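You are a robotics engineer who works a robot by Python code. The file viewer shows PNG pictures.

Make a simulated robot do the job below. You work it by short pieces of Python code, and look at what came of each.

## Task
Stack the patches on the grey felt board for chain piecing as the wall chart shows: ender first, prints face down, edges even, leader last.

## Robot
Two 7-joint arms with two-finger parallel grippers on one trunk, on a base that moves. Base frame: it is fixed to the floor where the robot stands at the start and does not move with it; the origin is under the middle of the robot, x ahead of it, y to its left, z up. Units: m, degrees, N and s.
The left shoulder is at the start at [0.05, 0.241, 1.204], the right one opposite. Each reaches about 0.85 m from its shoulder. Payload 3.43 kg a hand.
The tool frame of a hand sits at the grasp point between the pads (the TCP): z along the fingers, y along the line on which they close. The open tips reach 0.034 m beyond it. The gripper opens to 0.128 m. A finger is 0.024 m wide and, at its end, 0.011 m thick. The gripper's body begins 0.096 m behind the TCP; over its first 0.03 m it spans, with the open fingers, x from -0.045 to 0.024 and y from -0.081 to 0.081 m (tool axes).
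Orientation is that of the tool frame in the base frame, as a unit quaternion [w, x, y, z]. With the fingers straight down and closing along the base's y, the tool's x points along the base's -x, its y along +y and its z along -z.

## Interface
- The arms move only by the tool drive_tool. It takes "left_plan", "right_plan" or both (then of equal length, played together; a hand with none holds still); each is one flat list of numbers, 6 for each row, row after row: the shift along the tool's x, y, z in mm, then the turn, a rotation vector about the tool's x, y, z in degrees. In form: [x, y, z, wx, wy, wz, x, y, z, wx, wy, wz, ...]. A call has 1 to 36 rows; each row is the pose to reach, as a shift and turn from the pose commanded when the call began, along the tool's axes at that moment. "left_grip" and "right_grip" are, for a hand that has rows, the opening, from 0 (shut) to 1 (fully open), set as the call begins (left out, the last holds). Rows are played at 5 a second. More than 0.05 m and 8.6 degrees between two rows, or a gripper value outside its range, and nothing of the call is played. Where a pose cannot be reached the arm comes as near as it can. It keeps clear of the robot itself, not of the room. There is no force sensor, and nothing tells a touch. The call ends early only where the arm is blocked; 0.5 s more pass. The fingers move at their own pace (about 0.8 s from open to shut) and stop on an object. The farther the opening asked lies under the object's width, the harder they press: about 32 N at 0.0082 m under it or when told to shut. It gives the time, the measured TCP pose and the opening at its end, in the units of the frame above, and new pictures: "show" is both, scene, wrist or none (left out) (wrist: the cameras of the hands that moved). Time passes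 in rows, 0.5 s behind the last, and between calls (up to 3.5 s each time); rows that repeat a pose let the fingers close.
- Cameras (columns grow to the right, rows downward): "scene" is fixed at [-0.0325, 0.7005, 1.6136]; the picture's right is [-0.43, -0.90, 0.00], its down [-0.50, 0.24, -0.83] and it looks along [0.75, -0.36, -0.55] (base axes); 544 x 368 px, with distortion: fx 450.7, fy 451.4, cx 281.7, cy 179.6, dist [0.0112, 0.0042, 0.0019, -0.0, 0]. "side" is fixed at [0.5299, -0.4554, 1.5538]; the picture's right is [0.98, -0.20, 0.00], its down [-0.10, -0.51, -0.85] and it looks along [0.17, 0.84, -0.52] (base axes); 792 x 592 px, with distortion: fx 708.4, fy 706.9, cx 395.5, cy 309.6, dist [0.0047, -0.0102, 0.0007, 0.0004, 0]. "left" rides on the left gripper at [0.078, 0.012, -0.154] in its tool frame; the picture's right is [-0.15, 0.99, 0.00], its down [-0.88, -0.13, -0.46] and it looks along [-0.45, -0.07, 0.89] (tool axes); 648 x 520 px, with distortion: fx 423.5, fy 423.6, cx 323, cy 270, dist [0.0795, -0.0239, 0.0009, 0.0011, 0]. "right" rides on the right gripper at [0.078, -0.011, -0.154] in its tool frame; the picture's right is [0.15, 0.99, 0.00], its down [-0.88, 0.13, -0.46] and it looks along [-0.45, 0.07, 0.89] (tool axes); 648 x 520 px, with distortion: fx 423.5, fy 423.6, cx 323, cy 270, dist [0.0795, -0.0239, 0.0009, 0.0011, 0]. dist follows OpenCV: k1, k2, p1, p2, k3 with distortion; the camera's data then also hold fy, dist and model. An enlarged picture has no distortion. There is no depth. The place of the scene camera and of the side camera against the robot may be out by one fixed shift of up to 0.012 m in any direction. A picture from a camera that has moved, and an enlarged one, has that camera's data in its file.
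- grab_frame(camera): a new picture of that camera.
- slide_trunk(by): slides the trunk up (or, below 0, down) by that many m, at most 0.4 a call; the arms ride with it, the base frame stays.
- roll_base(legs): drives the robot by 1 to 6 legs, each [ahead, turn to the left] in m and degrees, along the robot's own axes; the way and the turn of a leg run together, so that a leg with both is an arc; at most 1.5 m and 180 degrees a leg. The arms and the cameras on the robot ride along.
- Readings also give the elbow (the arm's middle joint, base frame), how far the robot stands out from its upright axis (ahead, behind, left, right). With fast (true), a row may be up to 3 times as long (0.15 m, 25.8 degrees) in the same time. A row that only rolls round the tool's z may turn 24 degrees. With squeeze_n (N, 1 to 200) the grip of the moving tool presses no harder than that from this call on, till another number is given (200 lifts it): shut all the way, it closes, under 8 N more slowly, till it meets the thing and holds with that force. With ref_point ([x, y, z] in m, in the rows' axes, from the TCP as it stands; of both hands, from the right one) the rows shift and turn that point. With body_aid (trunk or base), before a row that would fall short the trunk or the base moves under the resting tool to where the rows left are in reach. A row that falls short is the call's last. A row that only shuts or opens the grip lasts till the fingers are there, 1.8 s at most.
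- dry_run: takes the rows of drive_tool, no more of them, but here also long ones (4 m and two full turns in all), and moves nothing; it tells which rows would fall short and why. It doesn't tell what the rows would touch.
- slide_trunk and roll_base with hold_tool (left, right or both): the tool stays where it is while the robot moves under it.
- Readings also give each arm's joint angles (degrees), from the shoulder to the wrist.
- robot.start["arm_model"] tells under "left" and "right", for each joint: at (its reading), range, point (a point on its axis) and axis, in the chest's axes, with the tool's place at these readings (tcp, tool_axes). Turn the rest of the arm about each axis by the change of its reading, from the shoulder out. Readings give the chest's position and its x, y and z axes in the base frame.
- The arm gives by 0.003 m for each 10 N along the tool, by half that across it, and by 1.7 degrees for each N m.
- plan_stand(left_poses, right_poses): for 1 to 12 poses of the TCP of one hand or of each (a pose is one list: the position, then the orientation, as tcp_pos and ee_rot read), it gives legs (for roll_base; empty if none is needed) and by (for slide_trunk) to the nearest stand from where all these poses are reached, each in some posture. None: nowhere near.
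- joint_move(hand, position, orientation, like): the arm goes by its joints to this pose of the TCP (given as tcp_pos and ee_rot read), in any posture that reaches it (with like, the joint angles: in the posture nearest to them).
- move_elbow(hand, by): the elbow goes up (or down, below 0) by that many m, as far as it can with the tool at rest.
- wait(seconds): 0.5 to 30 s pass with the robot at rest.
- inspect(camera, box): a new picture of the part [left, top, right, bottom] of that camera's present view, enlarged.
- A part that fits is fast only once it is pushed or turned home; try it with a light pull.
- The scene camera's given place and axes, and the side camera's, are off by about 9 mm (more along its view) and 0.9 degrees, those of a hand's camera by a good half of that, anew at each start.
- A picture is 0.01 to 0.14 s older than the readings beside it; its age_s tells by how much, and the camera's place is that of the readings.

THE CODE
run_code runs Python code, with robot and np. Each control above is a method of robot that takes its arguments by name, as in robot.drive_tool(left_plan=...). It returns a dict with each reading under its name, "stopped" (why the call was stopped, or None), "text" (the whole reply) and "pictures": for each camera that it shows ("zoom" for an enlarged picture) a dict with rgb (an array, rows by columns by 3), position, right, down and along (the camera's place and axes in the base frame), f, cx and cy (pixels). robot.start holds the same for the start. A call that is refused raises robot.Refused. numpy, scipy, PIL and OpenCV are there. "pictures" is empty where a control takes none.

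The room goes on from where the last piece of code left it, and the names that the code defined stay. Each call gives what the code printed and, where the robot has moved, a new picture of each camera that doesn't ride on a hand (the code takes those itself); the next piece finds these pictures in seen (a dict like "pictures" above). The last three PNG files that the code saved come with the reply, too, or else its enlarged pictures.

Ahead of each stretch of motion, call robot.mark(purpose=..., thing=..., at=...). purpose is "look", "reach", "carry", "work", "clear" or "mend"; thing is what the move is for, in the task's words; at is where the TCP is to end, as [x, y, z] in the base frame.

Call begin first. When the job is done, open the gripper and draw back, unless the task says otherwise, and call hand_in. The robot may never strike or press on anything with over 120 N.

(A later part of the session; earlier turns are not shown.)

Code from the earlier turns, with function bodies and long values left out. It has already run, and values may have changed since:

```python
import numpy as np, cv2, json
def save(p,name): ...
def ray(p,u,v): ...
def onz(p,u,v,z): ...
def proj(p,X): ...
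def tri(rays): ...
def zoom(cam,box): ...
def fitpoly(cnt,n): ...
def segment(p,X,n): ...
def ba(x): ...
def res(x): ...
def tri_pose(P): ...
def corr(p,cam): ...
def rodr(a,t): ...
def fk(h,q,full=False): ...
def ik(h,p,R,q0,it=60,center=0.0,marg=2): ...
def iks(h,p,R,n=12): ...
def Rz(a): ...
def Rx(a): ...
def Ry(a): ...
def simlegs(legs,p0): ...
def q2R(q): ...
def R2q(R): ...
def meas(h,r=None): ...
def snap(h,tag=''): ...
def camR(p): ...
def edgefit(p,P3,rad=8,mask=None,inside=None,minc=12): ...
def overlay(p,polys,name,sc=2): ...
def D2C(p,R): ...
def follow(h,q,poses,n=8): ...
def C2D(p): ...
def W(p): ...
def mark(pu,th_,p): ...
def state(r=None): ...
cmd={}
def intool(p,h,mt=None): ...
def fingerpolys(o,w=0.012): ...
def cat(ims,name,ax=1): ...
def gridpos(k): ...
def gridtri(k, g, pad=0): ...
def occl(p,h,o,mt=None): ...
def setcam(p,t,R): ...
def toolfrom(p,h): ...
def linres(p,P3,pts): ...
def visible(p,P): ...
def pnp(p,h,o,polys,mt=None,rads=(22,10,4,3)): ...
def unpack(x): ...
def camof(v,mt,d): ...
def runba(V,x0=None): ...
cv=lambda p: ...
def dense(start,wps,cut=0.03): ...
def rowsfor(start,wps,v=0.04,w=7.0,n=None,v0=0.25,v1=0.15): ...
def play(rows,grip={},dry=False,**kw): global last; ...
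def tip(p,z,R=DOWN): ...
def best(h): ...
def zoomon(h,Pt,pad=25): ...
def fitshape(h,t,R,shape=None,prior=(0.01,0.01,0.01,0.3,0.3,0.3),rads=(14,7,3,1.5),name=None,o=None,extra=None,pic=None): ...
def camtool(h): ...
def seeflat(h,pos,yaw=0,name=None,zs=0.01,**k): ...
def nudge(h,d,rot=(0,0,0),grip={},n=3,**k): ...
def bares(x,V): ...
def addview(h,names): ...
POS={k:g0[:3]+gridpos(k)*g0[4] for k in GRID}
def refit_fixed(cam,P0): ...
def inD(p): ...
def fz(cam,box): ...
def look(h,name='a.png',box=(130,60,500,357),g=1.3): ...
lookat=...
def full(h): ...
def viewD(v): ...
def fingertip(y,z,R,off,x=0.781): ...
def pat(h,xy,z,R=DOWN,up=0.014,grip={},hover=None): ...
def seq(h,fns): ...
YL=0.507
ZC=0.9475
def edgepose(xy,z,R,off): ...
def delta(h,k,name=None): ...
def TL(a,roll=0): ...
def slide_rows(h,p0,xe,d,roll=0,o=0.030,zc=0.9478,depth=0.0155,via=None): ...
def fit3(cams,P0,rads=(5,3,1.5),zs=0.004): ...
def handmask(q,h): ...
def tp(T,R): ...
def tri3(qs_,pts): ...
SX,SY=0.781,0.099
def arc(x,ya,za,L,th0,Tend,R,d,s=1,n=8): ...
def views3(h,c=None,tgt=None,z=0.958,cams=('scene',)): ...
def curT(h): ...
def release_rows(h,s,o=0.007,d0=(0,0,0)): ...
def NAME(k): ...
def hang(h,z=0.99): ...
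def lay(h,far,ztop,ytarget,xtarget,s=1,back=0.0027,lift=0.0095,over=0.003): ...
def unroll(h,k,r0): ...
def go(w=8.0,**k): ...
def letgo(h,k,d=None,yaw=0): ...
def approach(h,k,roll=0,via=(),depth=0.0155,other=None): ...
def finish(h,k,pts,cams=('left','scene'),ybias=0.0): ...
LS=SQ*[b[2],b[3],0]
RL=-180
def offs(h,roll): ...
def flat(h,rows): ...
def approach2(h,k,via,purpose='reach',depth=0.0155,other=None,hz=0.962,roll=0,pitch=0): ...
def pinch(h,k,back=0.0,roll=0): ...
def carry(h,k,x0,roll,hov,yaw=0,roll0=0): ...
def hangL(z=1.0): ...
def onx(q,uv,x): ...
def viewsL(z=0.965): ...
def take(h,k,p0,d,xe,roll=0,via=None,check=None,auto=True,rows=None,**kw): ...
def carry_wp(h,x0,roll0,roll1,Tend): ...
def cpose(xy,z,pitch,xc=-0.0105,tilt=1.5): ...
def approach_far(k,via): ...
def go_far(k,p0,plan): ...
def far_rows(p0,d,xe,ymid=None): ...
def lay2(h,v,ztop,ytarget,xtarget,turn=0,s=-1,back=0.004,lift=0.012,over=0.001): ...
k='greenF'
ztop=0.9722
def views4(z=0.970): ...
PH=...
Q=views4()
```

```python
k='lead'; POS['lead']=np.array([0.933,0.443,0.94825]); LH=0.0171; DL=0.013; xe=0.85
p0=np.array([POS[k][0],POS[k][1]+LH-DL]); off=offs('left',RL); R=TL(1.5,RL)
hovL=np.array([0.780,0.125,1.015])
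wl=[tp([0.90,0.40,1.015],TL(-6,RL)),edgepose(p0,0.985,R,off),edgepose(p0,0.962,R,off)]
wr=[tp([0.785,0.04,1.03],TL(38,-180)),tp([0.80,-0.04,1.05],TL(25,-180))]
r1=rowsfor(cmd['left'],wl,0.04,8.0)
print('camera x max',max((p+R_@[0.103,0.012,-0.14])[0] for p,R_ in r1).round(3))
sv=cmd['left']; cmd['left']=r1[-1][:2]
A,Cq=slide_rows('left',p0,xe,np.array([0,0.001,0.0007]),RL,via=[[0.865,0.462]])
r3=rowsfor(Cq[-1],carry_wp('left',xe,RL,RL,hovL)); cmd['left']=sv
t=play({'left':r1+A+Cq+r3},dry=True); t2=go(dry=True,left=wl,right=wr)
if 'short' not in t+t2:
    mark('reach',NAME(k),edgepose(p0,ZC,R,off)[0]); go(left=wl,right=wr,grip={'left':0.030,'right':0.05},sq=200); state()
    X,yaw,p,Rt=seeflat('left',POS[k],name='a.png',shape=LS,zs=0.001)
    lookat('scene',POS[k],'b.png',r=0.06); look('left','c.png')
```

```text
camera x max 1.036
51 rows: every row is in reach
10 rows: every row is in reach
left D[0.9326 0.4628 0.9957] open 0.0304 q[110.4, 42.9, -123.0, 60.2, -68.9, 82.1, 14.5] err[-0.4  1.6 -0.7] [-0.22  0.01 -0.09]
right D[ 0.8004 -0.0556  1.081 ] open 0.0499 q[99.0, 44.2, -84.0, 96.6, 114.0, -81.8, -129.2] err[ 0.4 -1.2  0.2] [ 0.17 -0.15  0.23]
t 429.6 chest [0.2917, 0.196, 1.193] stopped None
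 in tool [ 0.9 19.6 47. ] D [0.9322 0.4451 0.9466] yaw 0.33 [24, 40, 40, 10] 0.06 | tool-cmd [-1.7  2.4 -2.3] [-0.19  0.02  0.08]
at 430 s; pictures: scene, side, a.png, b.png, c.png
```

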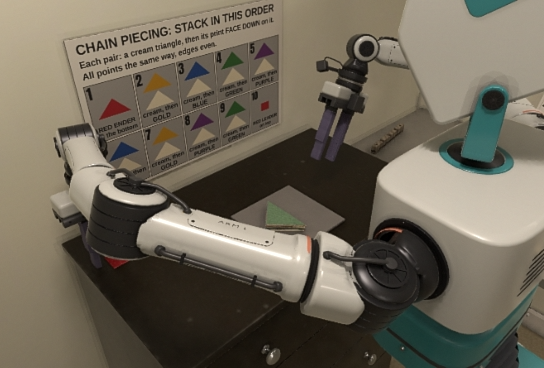

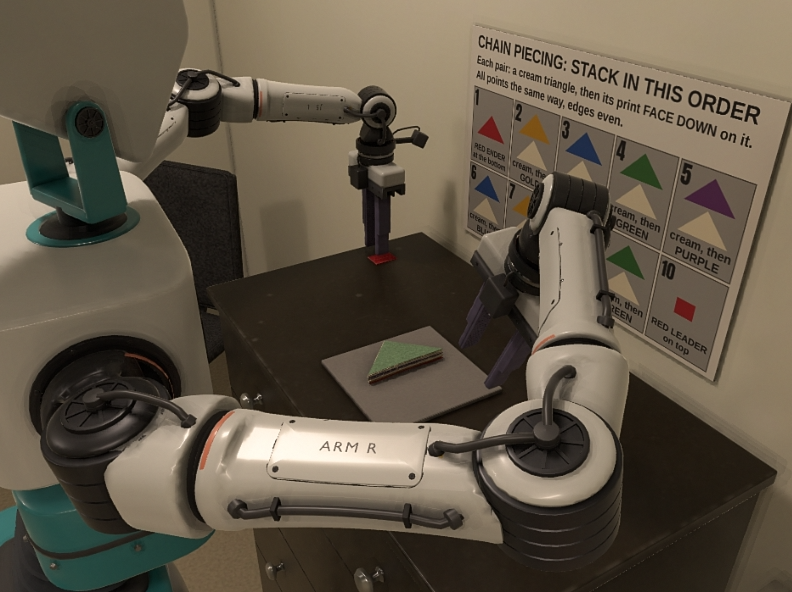

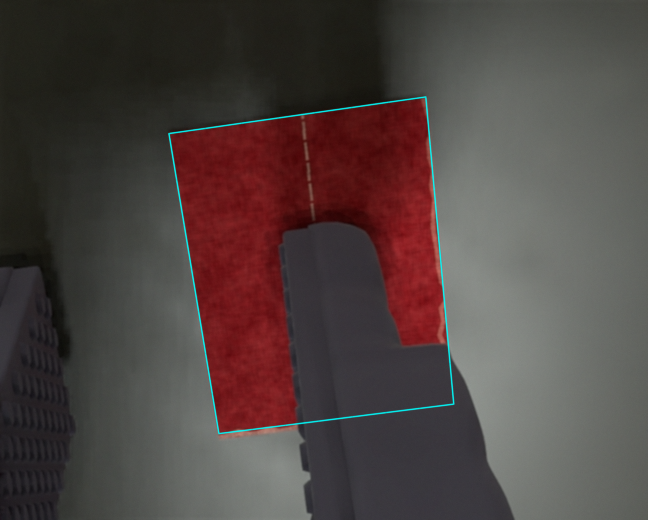

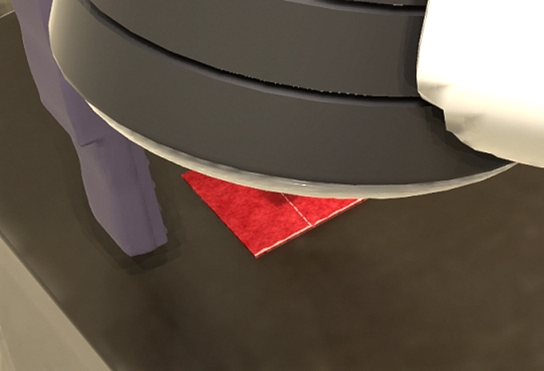

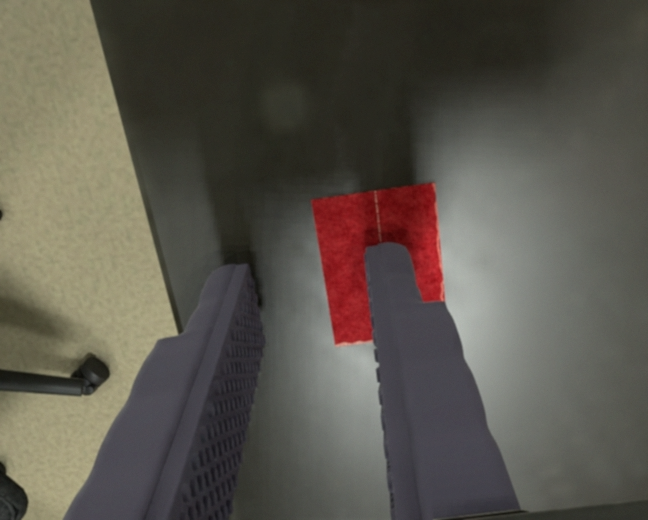

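```python
t_=Rt.T@(X-p); Xc=cmd['left'][0]+cmd['left'][1]@t_; print('leader in cmd frame',Xc.round(4))
d=np.array([0.0,0.0012,0.0007]); p0=np.array([Xc[0],Xc[1]+LH-DL])-d[:2]
A,Cq=slide_rows('left',p0,xe,d,RL,via=[[0.865,0.462]])
mark('work',NAME(k),A[-1][0]); play({'left':A}); state()
X,yaw,p,Rt=seeflat('left',np.array([xe,YL+DL-0.003-LH+0.001,0.9485]),name='a.png',shape=LS,zs=0.001); print('overhang',X[1]+LH-YL)
look('left','c.png'); lookat('scene',X,'b.png',r=0.06)
```

```text
leader in cmd frame [0.9339 0.4429 0.9489]
left D[0.8491 0.5399 0.9654] open 0.0307 q[90.4, 61.1, -109.7, 37.8, -32.7, 96.7, -23.7] err[-0.9  0.   3. ] [-0.22 -0.    0.02]
right D[ 0.8004 -0.0557  1.0807] open 0.0499 q[101.0, 44.2, -86.1, 96.4, 115.3, -81.0, -129.6] err[ 0.4 -1.3 -0.1] [ 0.17 -0.15  0.23]
t 434.2 chest [0.2912, 0.1949, 1.1909] stopped None
 in tool [ 1.5 17.3 34. ] D [0.8505 0.5032 0.9515] yaw -0.07 [12, 40, 31, 10] 0.09 | tool-cmd [-1.2 -0.3  0.7] [-0.39 -0.07  0.14]
overhang 0.013346667383205557
at 434 s; pictures: scene, side, a.png, c.png, b.png
```

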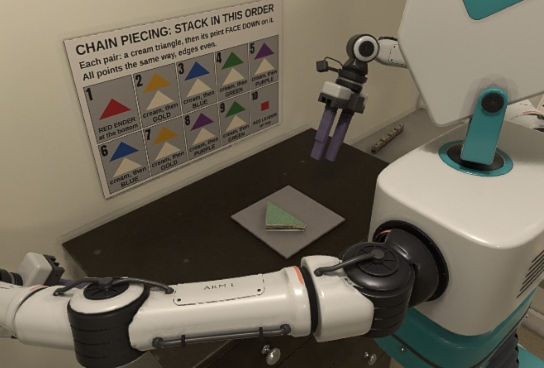

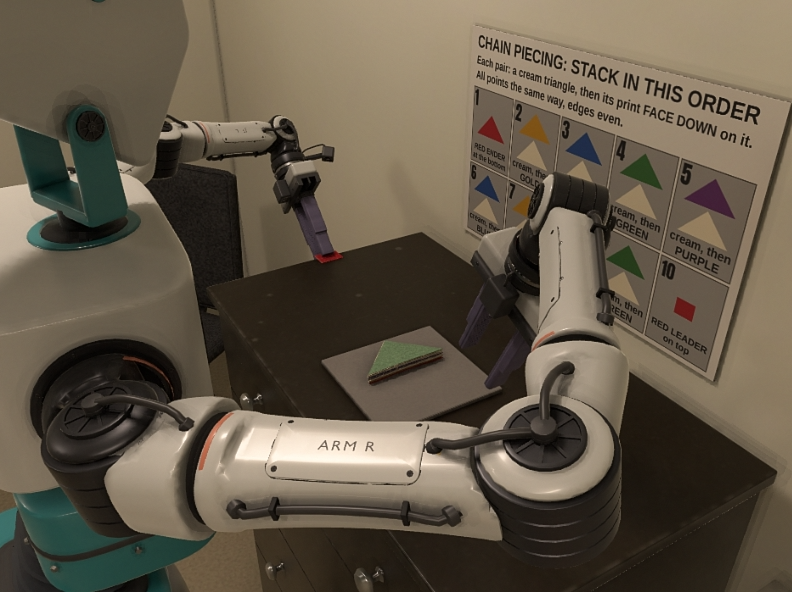

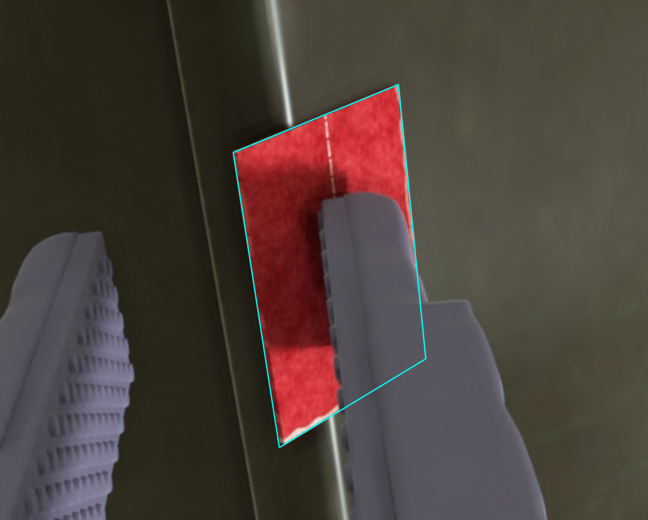

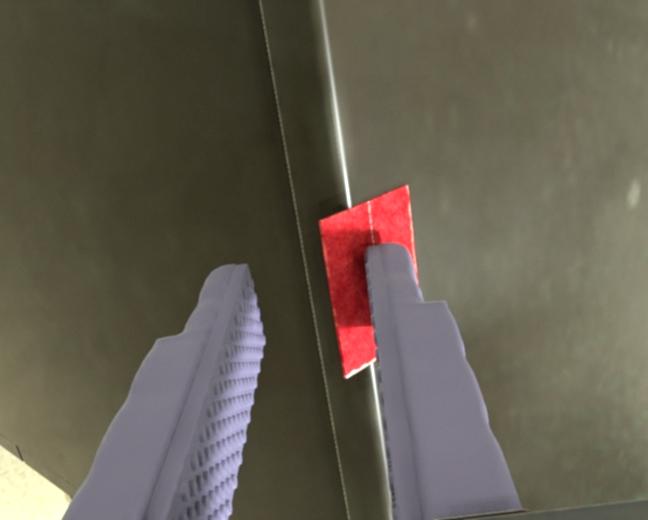

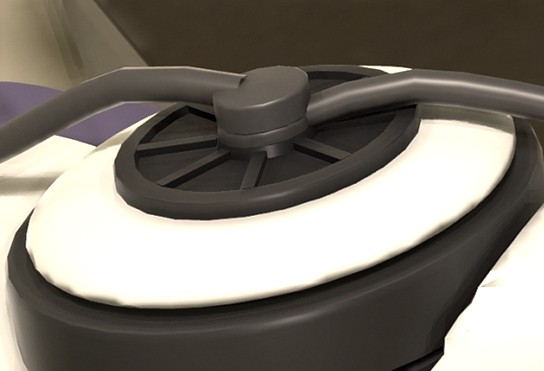

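```python
lookat('side',X,'a.png',r=0.035,g=1.5); look('left','b.png',box=(290,150,390,290),g=1.1); lookat('right',X,'c.png',r=0.06,g=1.3) if proj(inD(robot.grab_frame(camera='right')['pictures']['right']),X)[0][0]>20 else print('not in right view')
```

```text
not in right view
at 434 s; pictures: a.png, b.png
```

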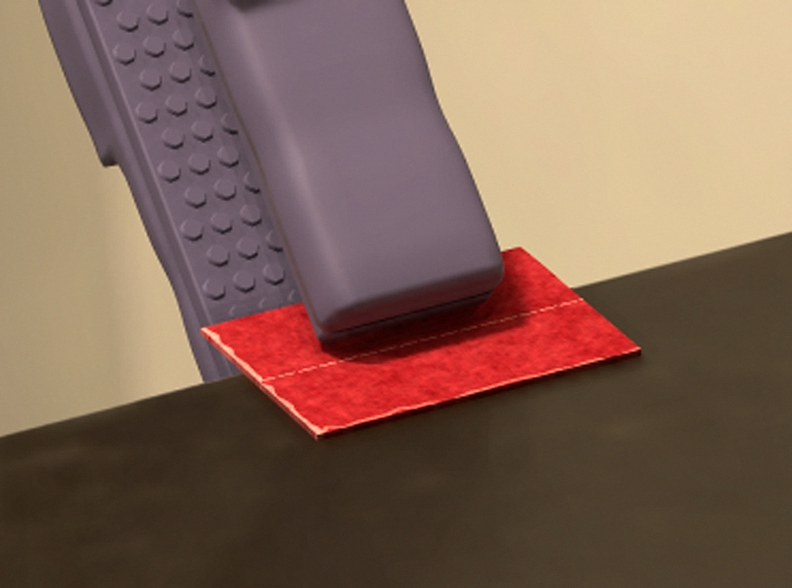

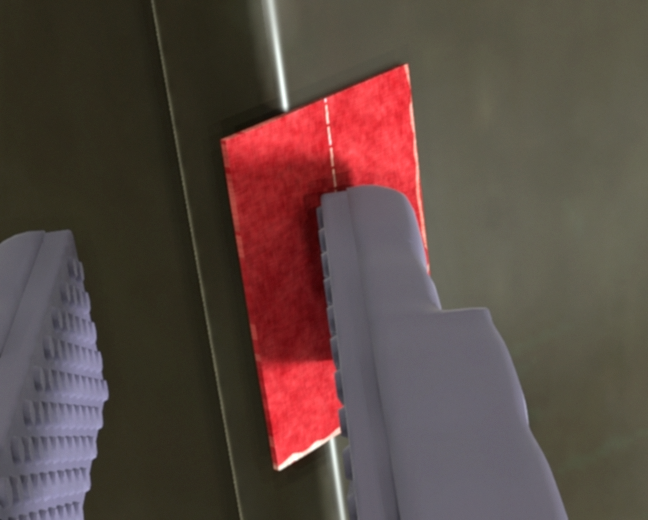

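```python
pinch('left',k,roll=RL); lookat('side',X,'a.png',r=0.035,g=1.5); look('left','b.png',box=(270,140,410,300),g=1.1)
```

```text
left D[0.8505 0.5315 0.9734] open 0.0016 q[92.8, 62.5, -109.7, 42.0, -34.0, 95.6, -20.7] err[ 0.5 -0.7 -2.1] [-0.01  0.    0.14]
right D[ 0.8004 -0.0555  1.0806] open 0.0499 q[101.0, 44.2, -86.1, 96.4, 115.3, -81.0, -129.6] err[ 0.4 -1.1 -0.2] [ 0.19 -0.01  0.14]
t 437.7 chest [0.2912, 0.195, 1.1909] stopped None
at 438 s; pictures: scene, side, a.png, b.png
```

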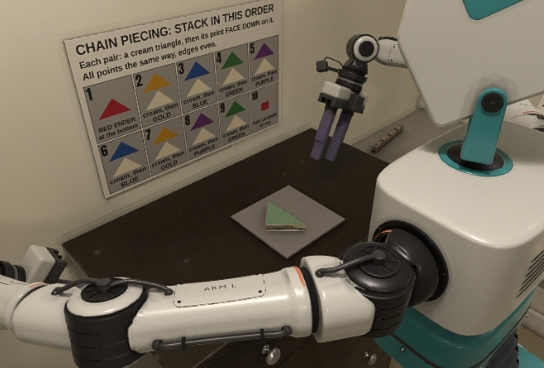

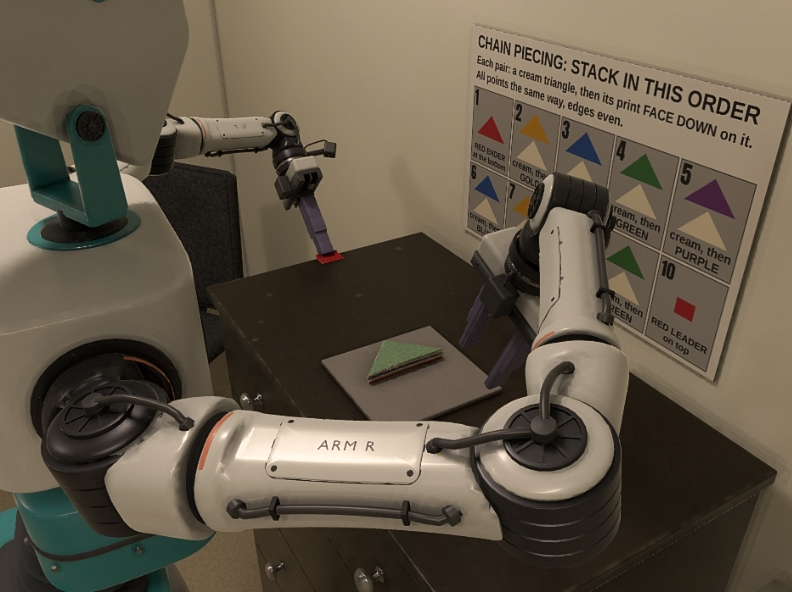

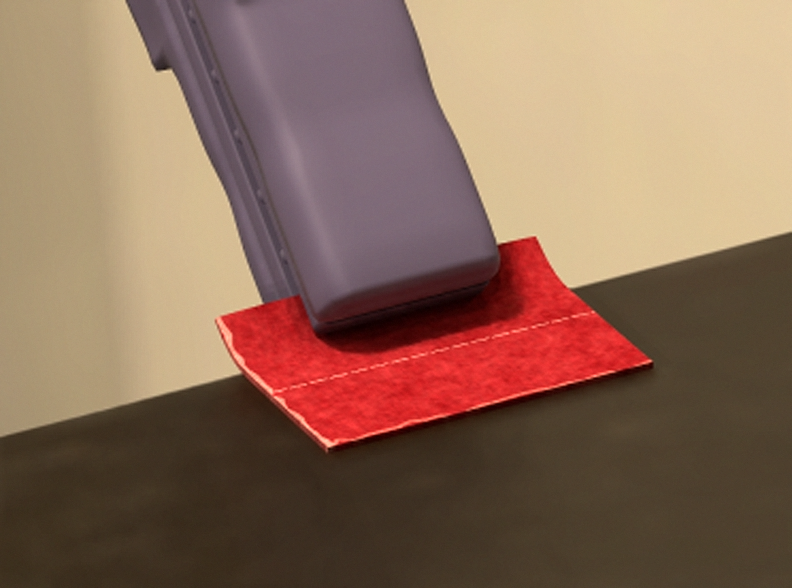

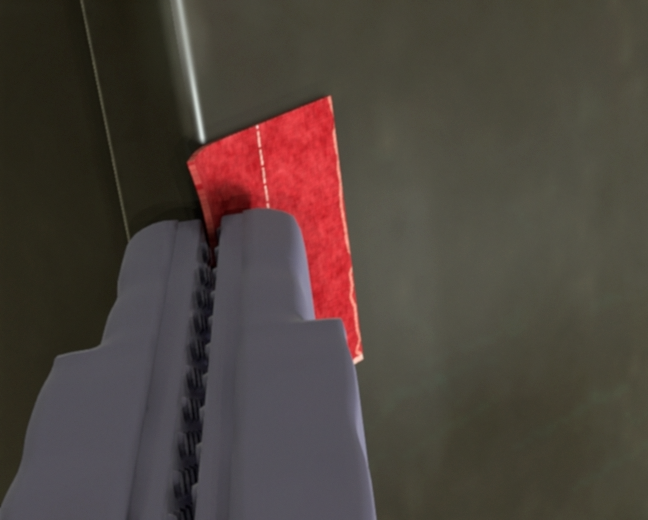

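```python
hovL=np.array([0.780,0.126,1.012])
wp=[tp([xe,YL-0.008,0.995],TL(-45,RL)),tp([0.79,0.22,1.02],TL(-45,RL)),tp(hovL,TL(-45,RL))]
if 'short' not in go(dry=True,left=wp):
    mark('carry',NAME(k),tp([0.78,0.128,0.986],TL(-45,RL))[0]); go(left=wp); state()
def viewsE(z=0.985,r=0.06):
    c=np.array([SX,0.122,z]); Q={}
    for cam,n in zip(('right','side','scene'),('a.png','b.png','c.png')): Q[cam]=lookat(cam,c,n,r=r,g=1.1)
    return Q
Q=viewsE(r=0.065); p,R=camtool('left'); print('T',(p+R[:,2]*0.034).round(4),'cmdT',curT('left').round(4))
```

```text
14 rows: every row is in reach
left D[0.7781 0.1493 1.0379] open 0.0015 q[110.6, 53.8, -112.7, 111.5, -48.4, 45.0, 41.8] err[-1.9 -0.7  1.9] [0.   0.05 0.25]
right D[ 0.8004 -0.0553  1.0807] open 0.0499 q[101.0, 44.1, -86.1, 96.3, 115.4, -81.1, -129.6] err[ 0.4 -0.9 -0.1] [ 0.19 -0.01  0.14]
t 441.0 chest [0.2912, 0.1951, 1.1905] stopped None
T [0.7782 0.1263 1.0133] cmdT [0.78  0.126 1.012]
at 441 s; pictures: scene, side, a.png, b.png, c.png
```

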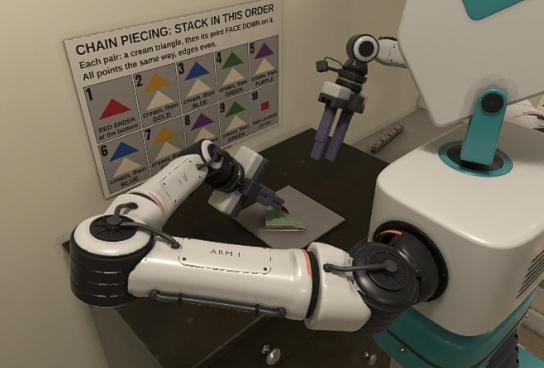

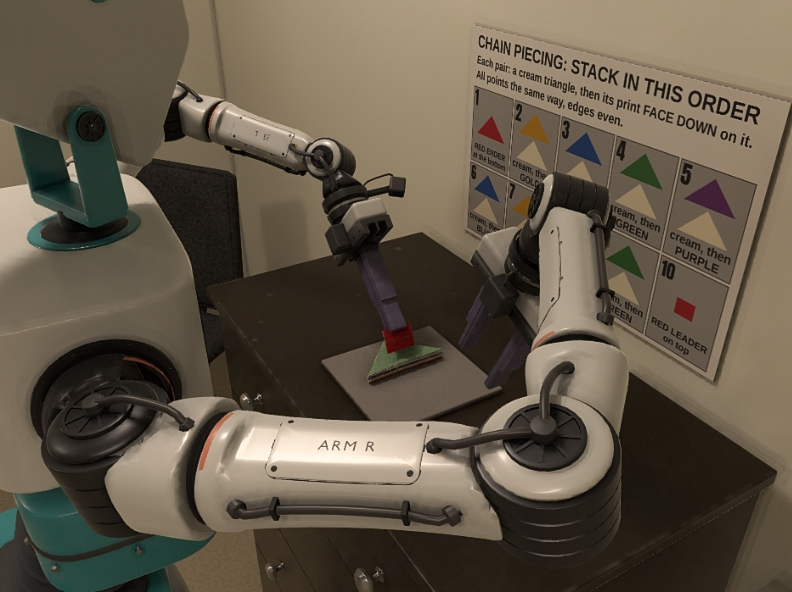

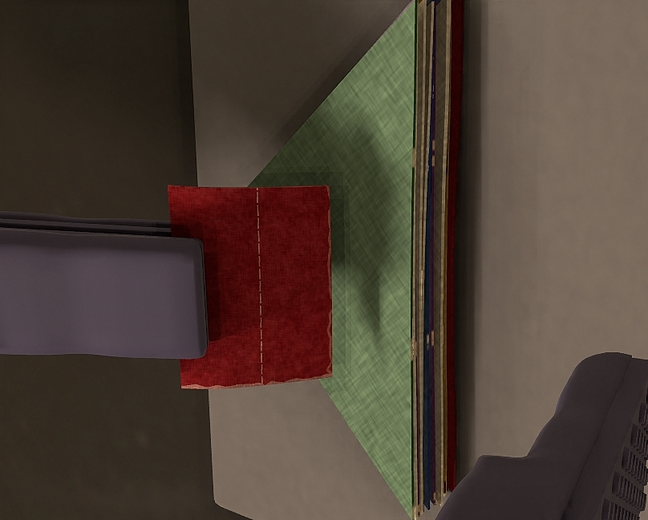

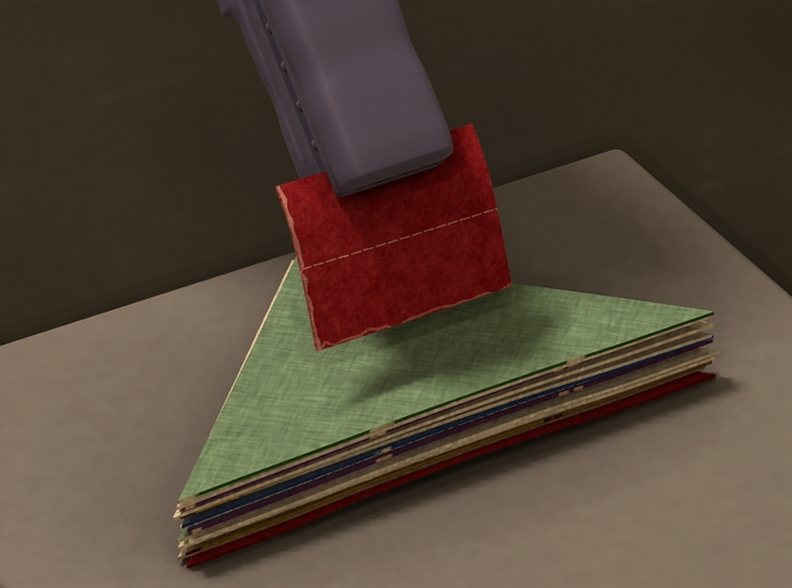

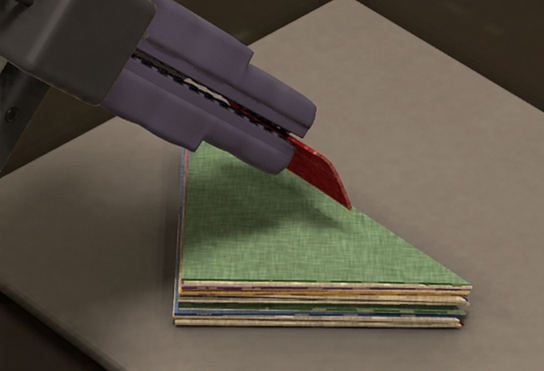

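```python
qs=[Q['right'],Q['side'],Q['scene']]
PH=tri3(qs,[[(333,377),(316,349),(351,209)],[(329,186),(511,286),None],[(181,387),(276,186),None],[(168,185),(472,124),None]])
G=tri3(qs,[[None,(178,500),(472,285)]])
print((PH[0]+PH[1])/2-curT('left'), (PH[2]+PH[3])/2-curT('left'))
```

```text
[0.7555 0.114  0.988 ] [1.8 1.7 0.4]
[0.8006 0.1138 0.988 ] [2. 2.]
[0.7561 0.1293 1.0181] [1.9 1.9]
[0.8009 0.129  1.0182] [1.9 1.9]
[0.7173 0.0998 0.9728] [0.4 0.4]
[-0.00195085 -0.01213303 -0.02400394] [-0.00152491  0.00315362  0.00614309]
at 441 s; pictures: none, as the robot has not moved
```

```python
N_=tri3([Q['side'],Q['scene']],[[(316,349),(351,209)]])[0]; far=N_+[0.0225,0,0]; print(far-curT('left'))
lay('left',far,0.9732,0.1035,0.7797,s=-1,back=0.0028,lift=0.012,over=0.0); Q=viewsE(z=0.975,r=0.065)
```

```text
[0.7561 0.113  0.9868] [0.1 0.1]
[-0.00136347 -0.01299205 -0.02522117]
L 0.0284 th 62.7 dx -0.0014
left D[0.7805 0.1525 1.0096] open 0.0015 q[107.0, 53.9, -113.6, 110.9, -49.9, 42.8, 39.2] err[-0.6 -0.6  0.4] [-0.02 -0.1   0.19]
right D[ 0.8005 -0.0554  1.0806] open 0.0499 q[101.0, 44.2, -86.1, 96.3, 115.4, -81.1, -129.6] err[ 0.5 -1.  -0.2] [ 0.19 -0.01  0.14]
t 442.5 chest [0.2912, 0.1951, 1.1905] stopped None
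at 443 s; pictures: scene, side, a.png, b.png, c.png
```

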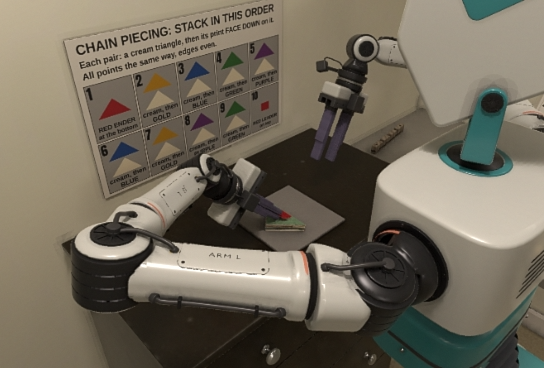

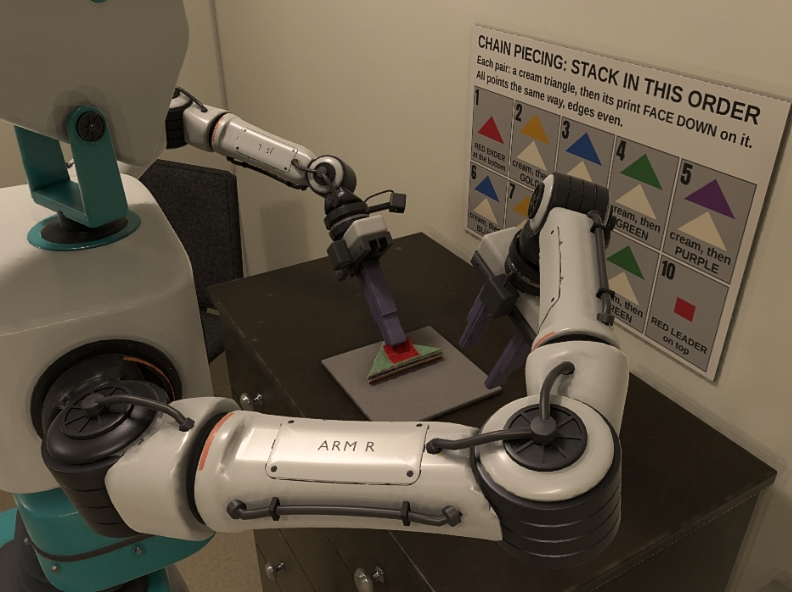

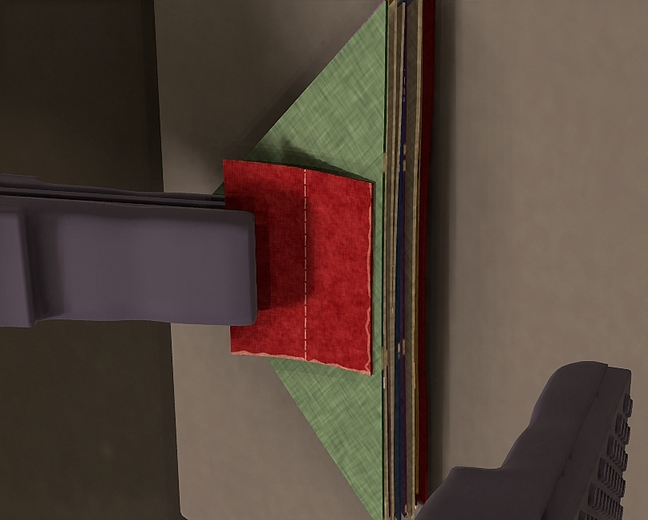

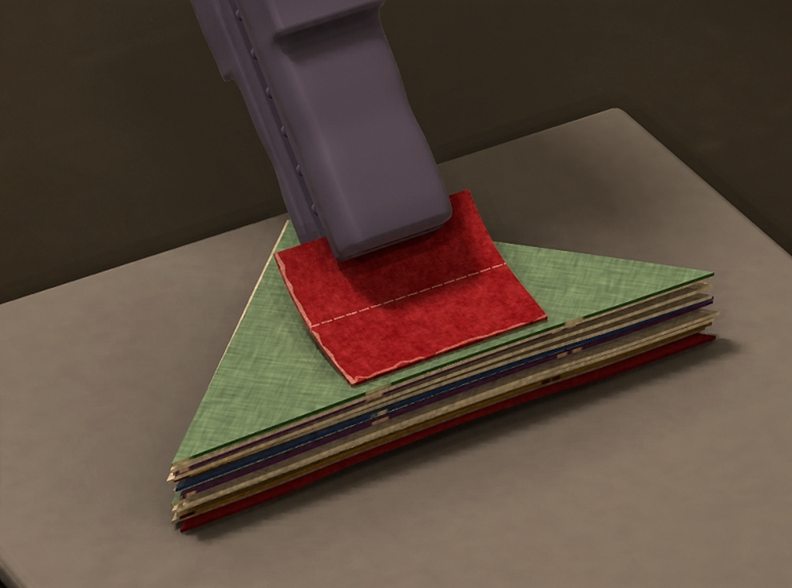

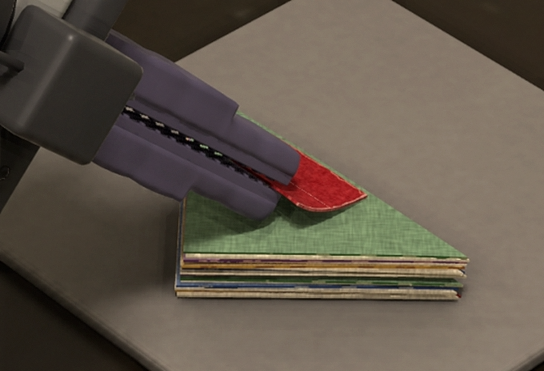

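```python
letgo('left',k); Q=viewsE(z=0.970,r=0.072); print(curT('left'))
```

```text
left D[0.7802 0.1778 1.0288] open 0.0074 q[108.9, 58.2, -112.2, 111.2, -48.4, 47.7, 37.6] err[-0.8 -0.3  1.6] [ 0.14 -0.02  0.13]
right D[ 0.8004 -0.0555  1.0806] open 0.0499 q[101.0, 44.2, -86.1, 96.3, 115.4, -81.1, -129.6] err[ 0.4 -1.1 -0.2] [ 0.19 -0.01  0.14]
t 444.4 chest [0.2913, 0.195, 1.1905] stopped None
[0.78106347 0.15409865 1.00314425]
at 444 s; pictures: scene, side, a.png, b.png, c.png
```

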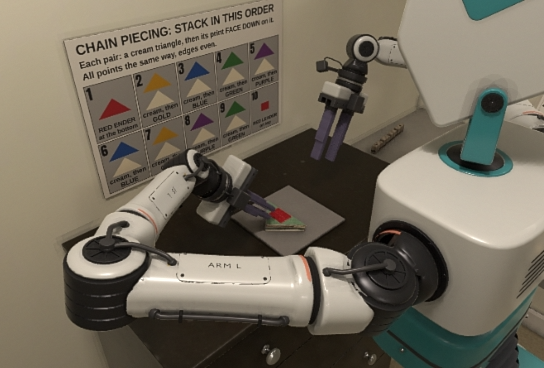

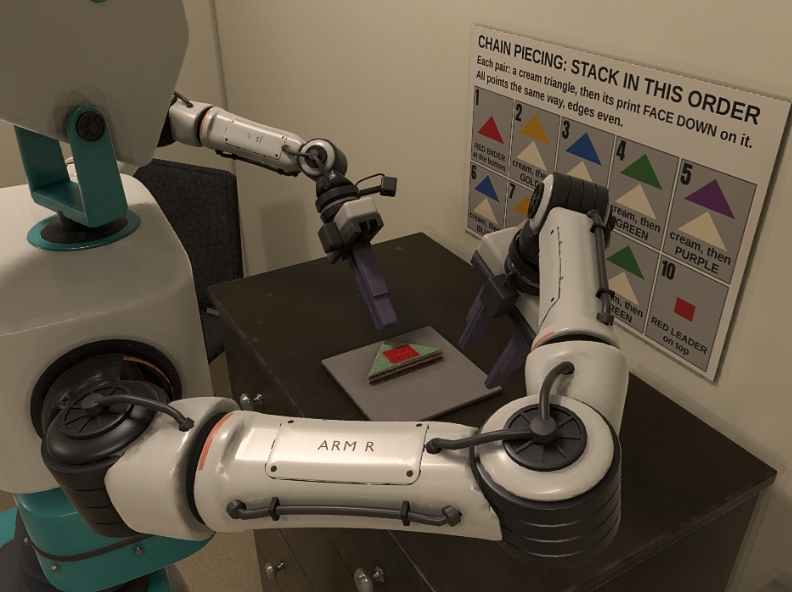

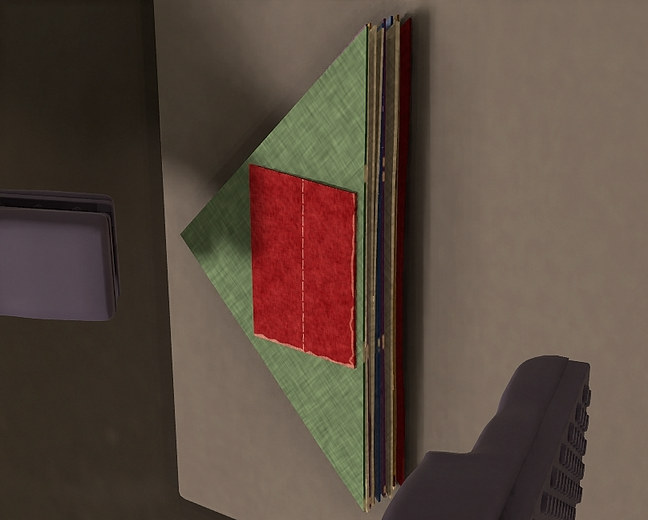

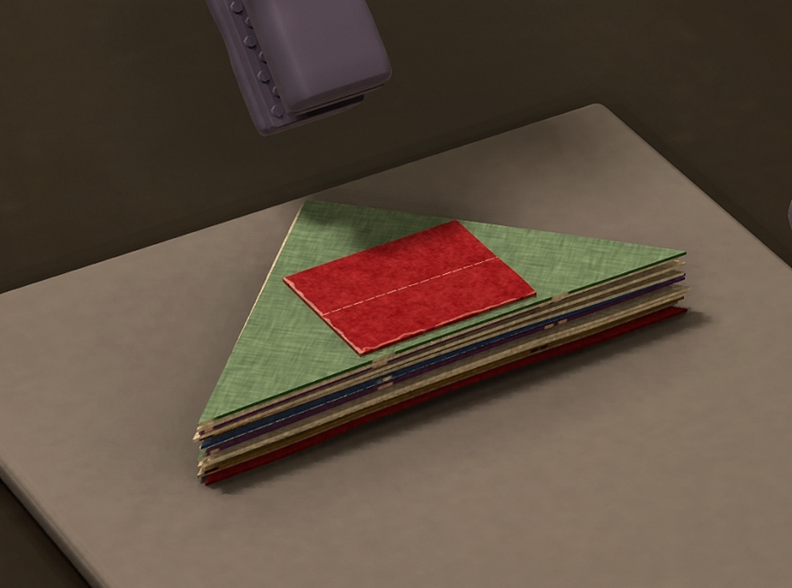

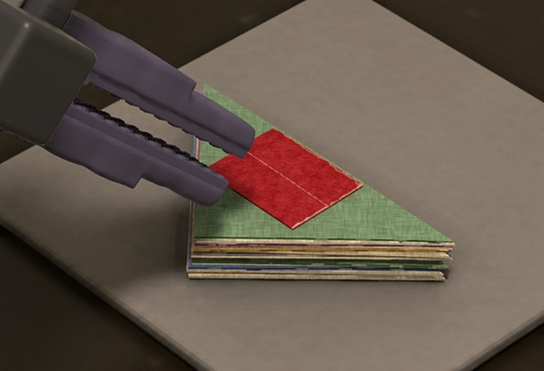

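```python
wl=[tp([0.785,0.20,1.035],TL(-40,RL)),tp([0.80,0.29,1.07],TL(-25,RL))]
if 'short' not in go(dry=True,left=wl):
    mark('clear','the finished stack',wl[-1][0]); go(left=wl,grip={'left':0.06},sq=200); state()
c=np.array([0.780,0.125,0.964])
lookat('left',c,'a.png',r=0.075,g=1.1); lookat('side',c,'b.png',r=0.06,g=1.35); lookat('scene',c,'c.png',r=0.062,g=1.25)
```

```text
7 rows: every row is in reach
left D[0.7987 0.3049 1.1027] open 0.0599 q[126.2, 60.7, -114.3, 100.0, -52.2, 78.9, 38.4] err[-1.3  0.6  1.9] [-0.51  0.29  0.1 ]
right D[ 0.8005 -0.0554  1.0809] open 0.0499 q[100.9, 44.2, -86.1, 96.4, 115.3, -81.0, -129.6] err[ 0.5 -1.   0.1] [ 0.19 -0.01  0.14]
t 446.2 chest [0.2916, 0.1956, 1.1902] stopped None
at 446 s; pictures: scene, side, a.png, b.png, c.png
```

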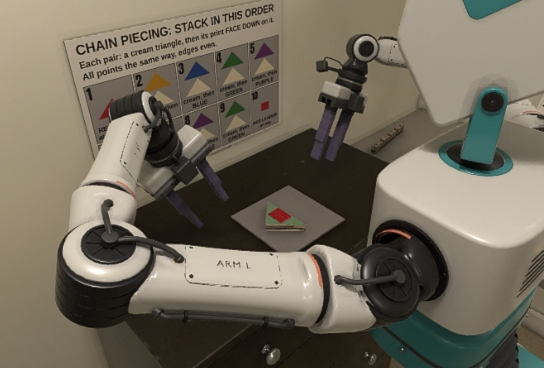

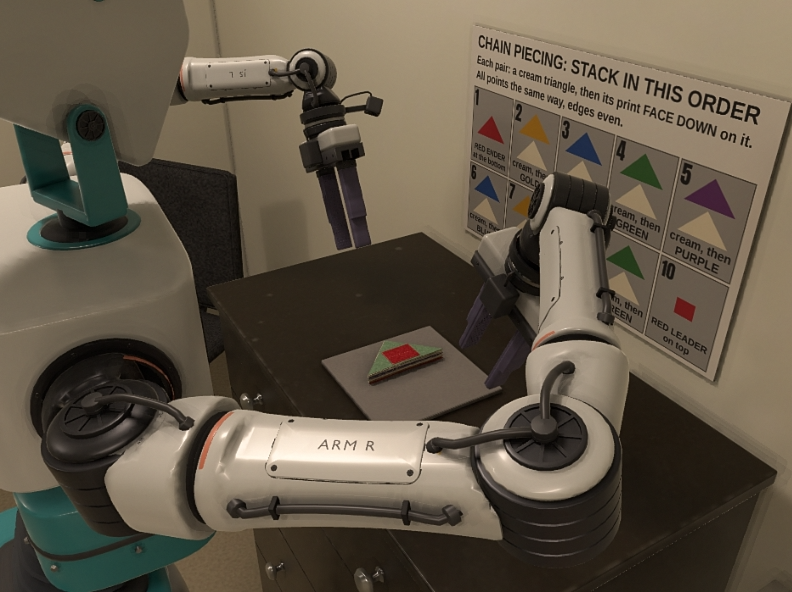

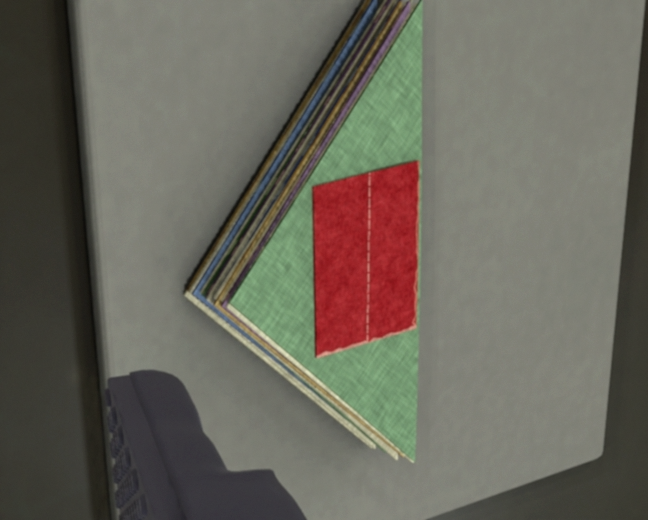

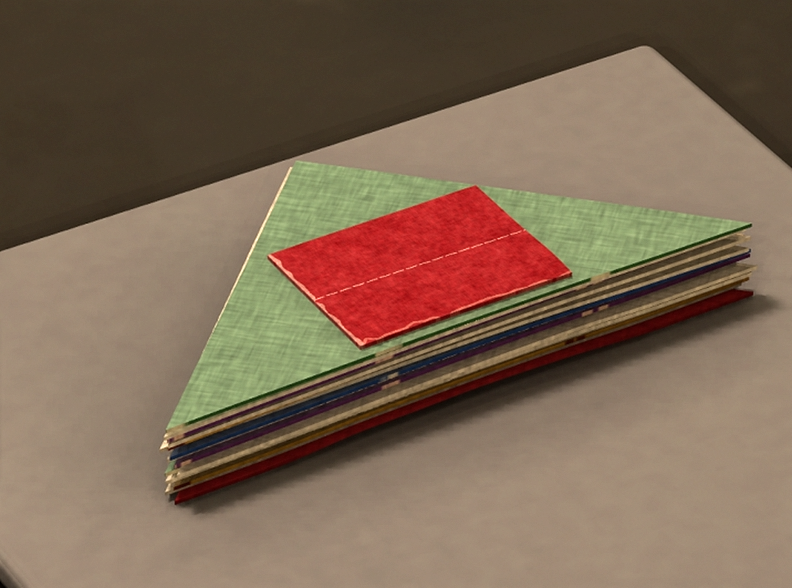

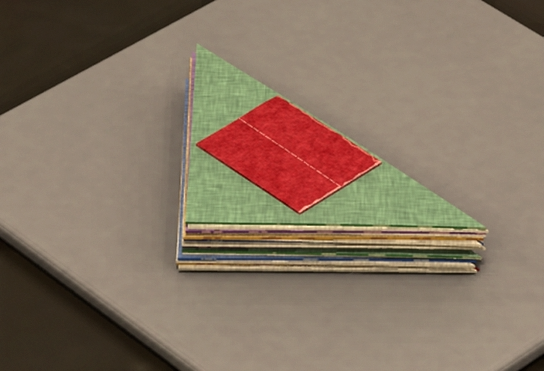

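```python
qs_=lookat('side',c,'b.png',r=0.06,g=1.35)
def onz(q,u,v,z):
    o,d=ray(q,u,v); return o+d*(z-o[2])/d[2]
for nm,pts,z in (('ender',[(177,502),(752,293)],0.9555),('top green',[(167,429),(751,225),(296,160)],0.973),('leader',[(362,346),(571,273),(476,185),(268,257)],0.9742)):
    print(nm,[onz(qs_,u,v,z)[:2].round(4).tolist() for u,v in pts])
look('side','a.png',[455,15,792,390],g=1.3)
lookat('right',c,'c.png',r=0.075,g=1.4)
```

```text
ender [[0.72, 0.1007], [0.8441, 0.1018]]
top green [[0.7179, 0.0997], [0.8419, 0.0997], [0.7801, 0.1624]]
leader [[0.7593, 0.1022], [0.8039, 0.1023], [0.804, 0.136], [0.7587, 0.1355]]
at 446 s; pictures: b.png, a.png, c.png
```

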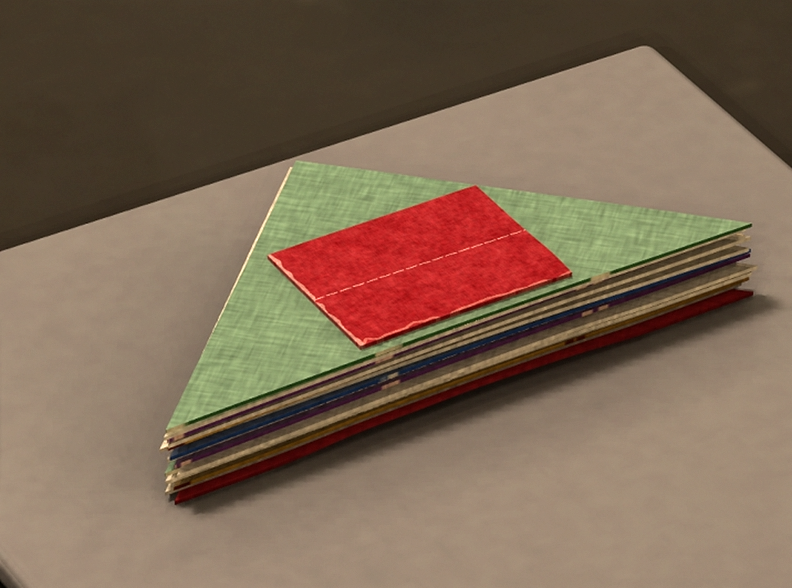

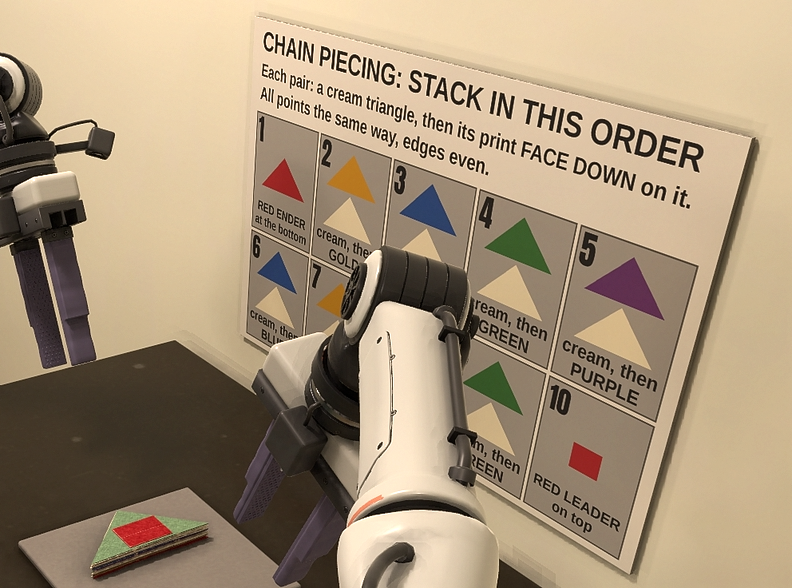

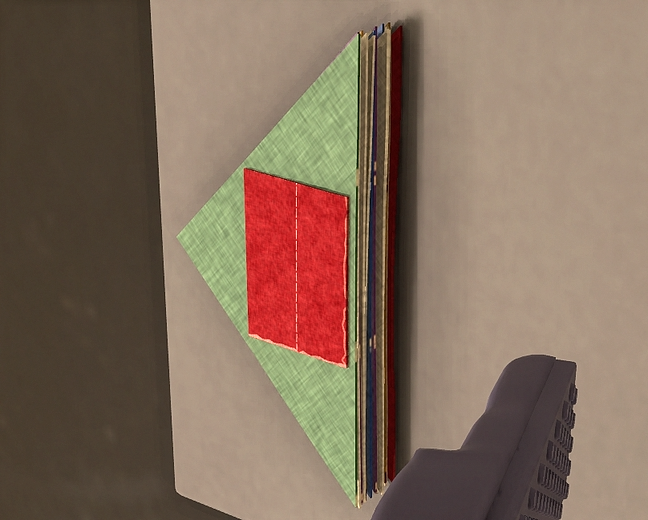

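Request:
hand_in()

```text
Handed in.
```

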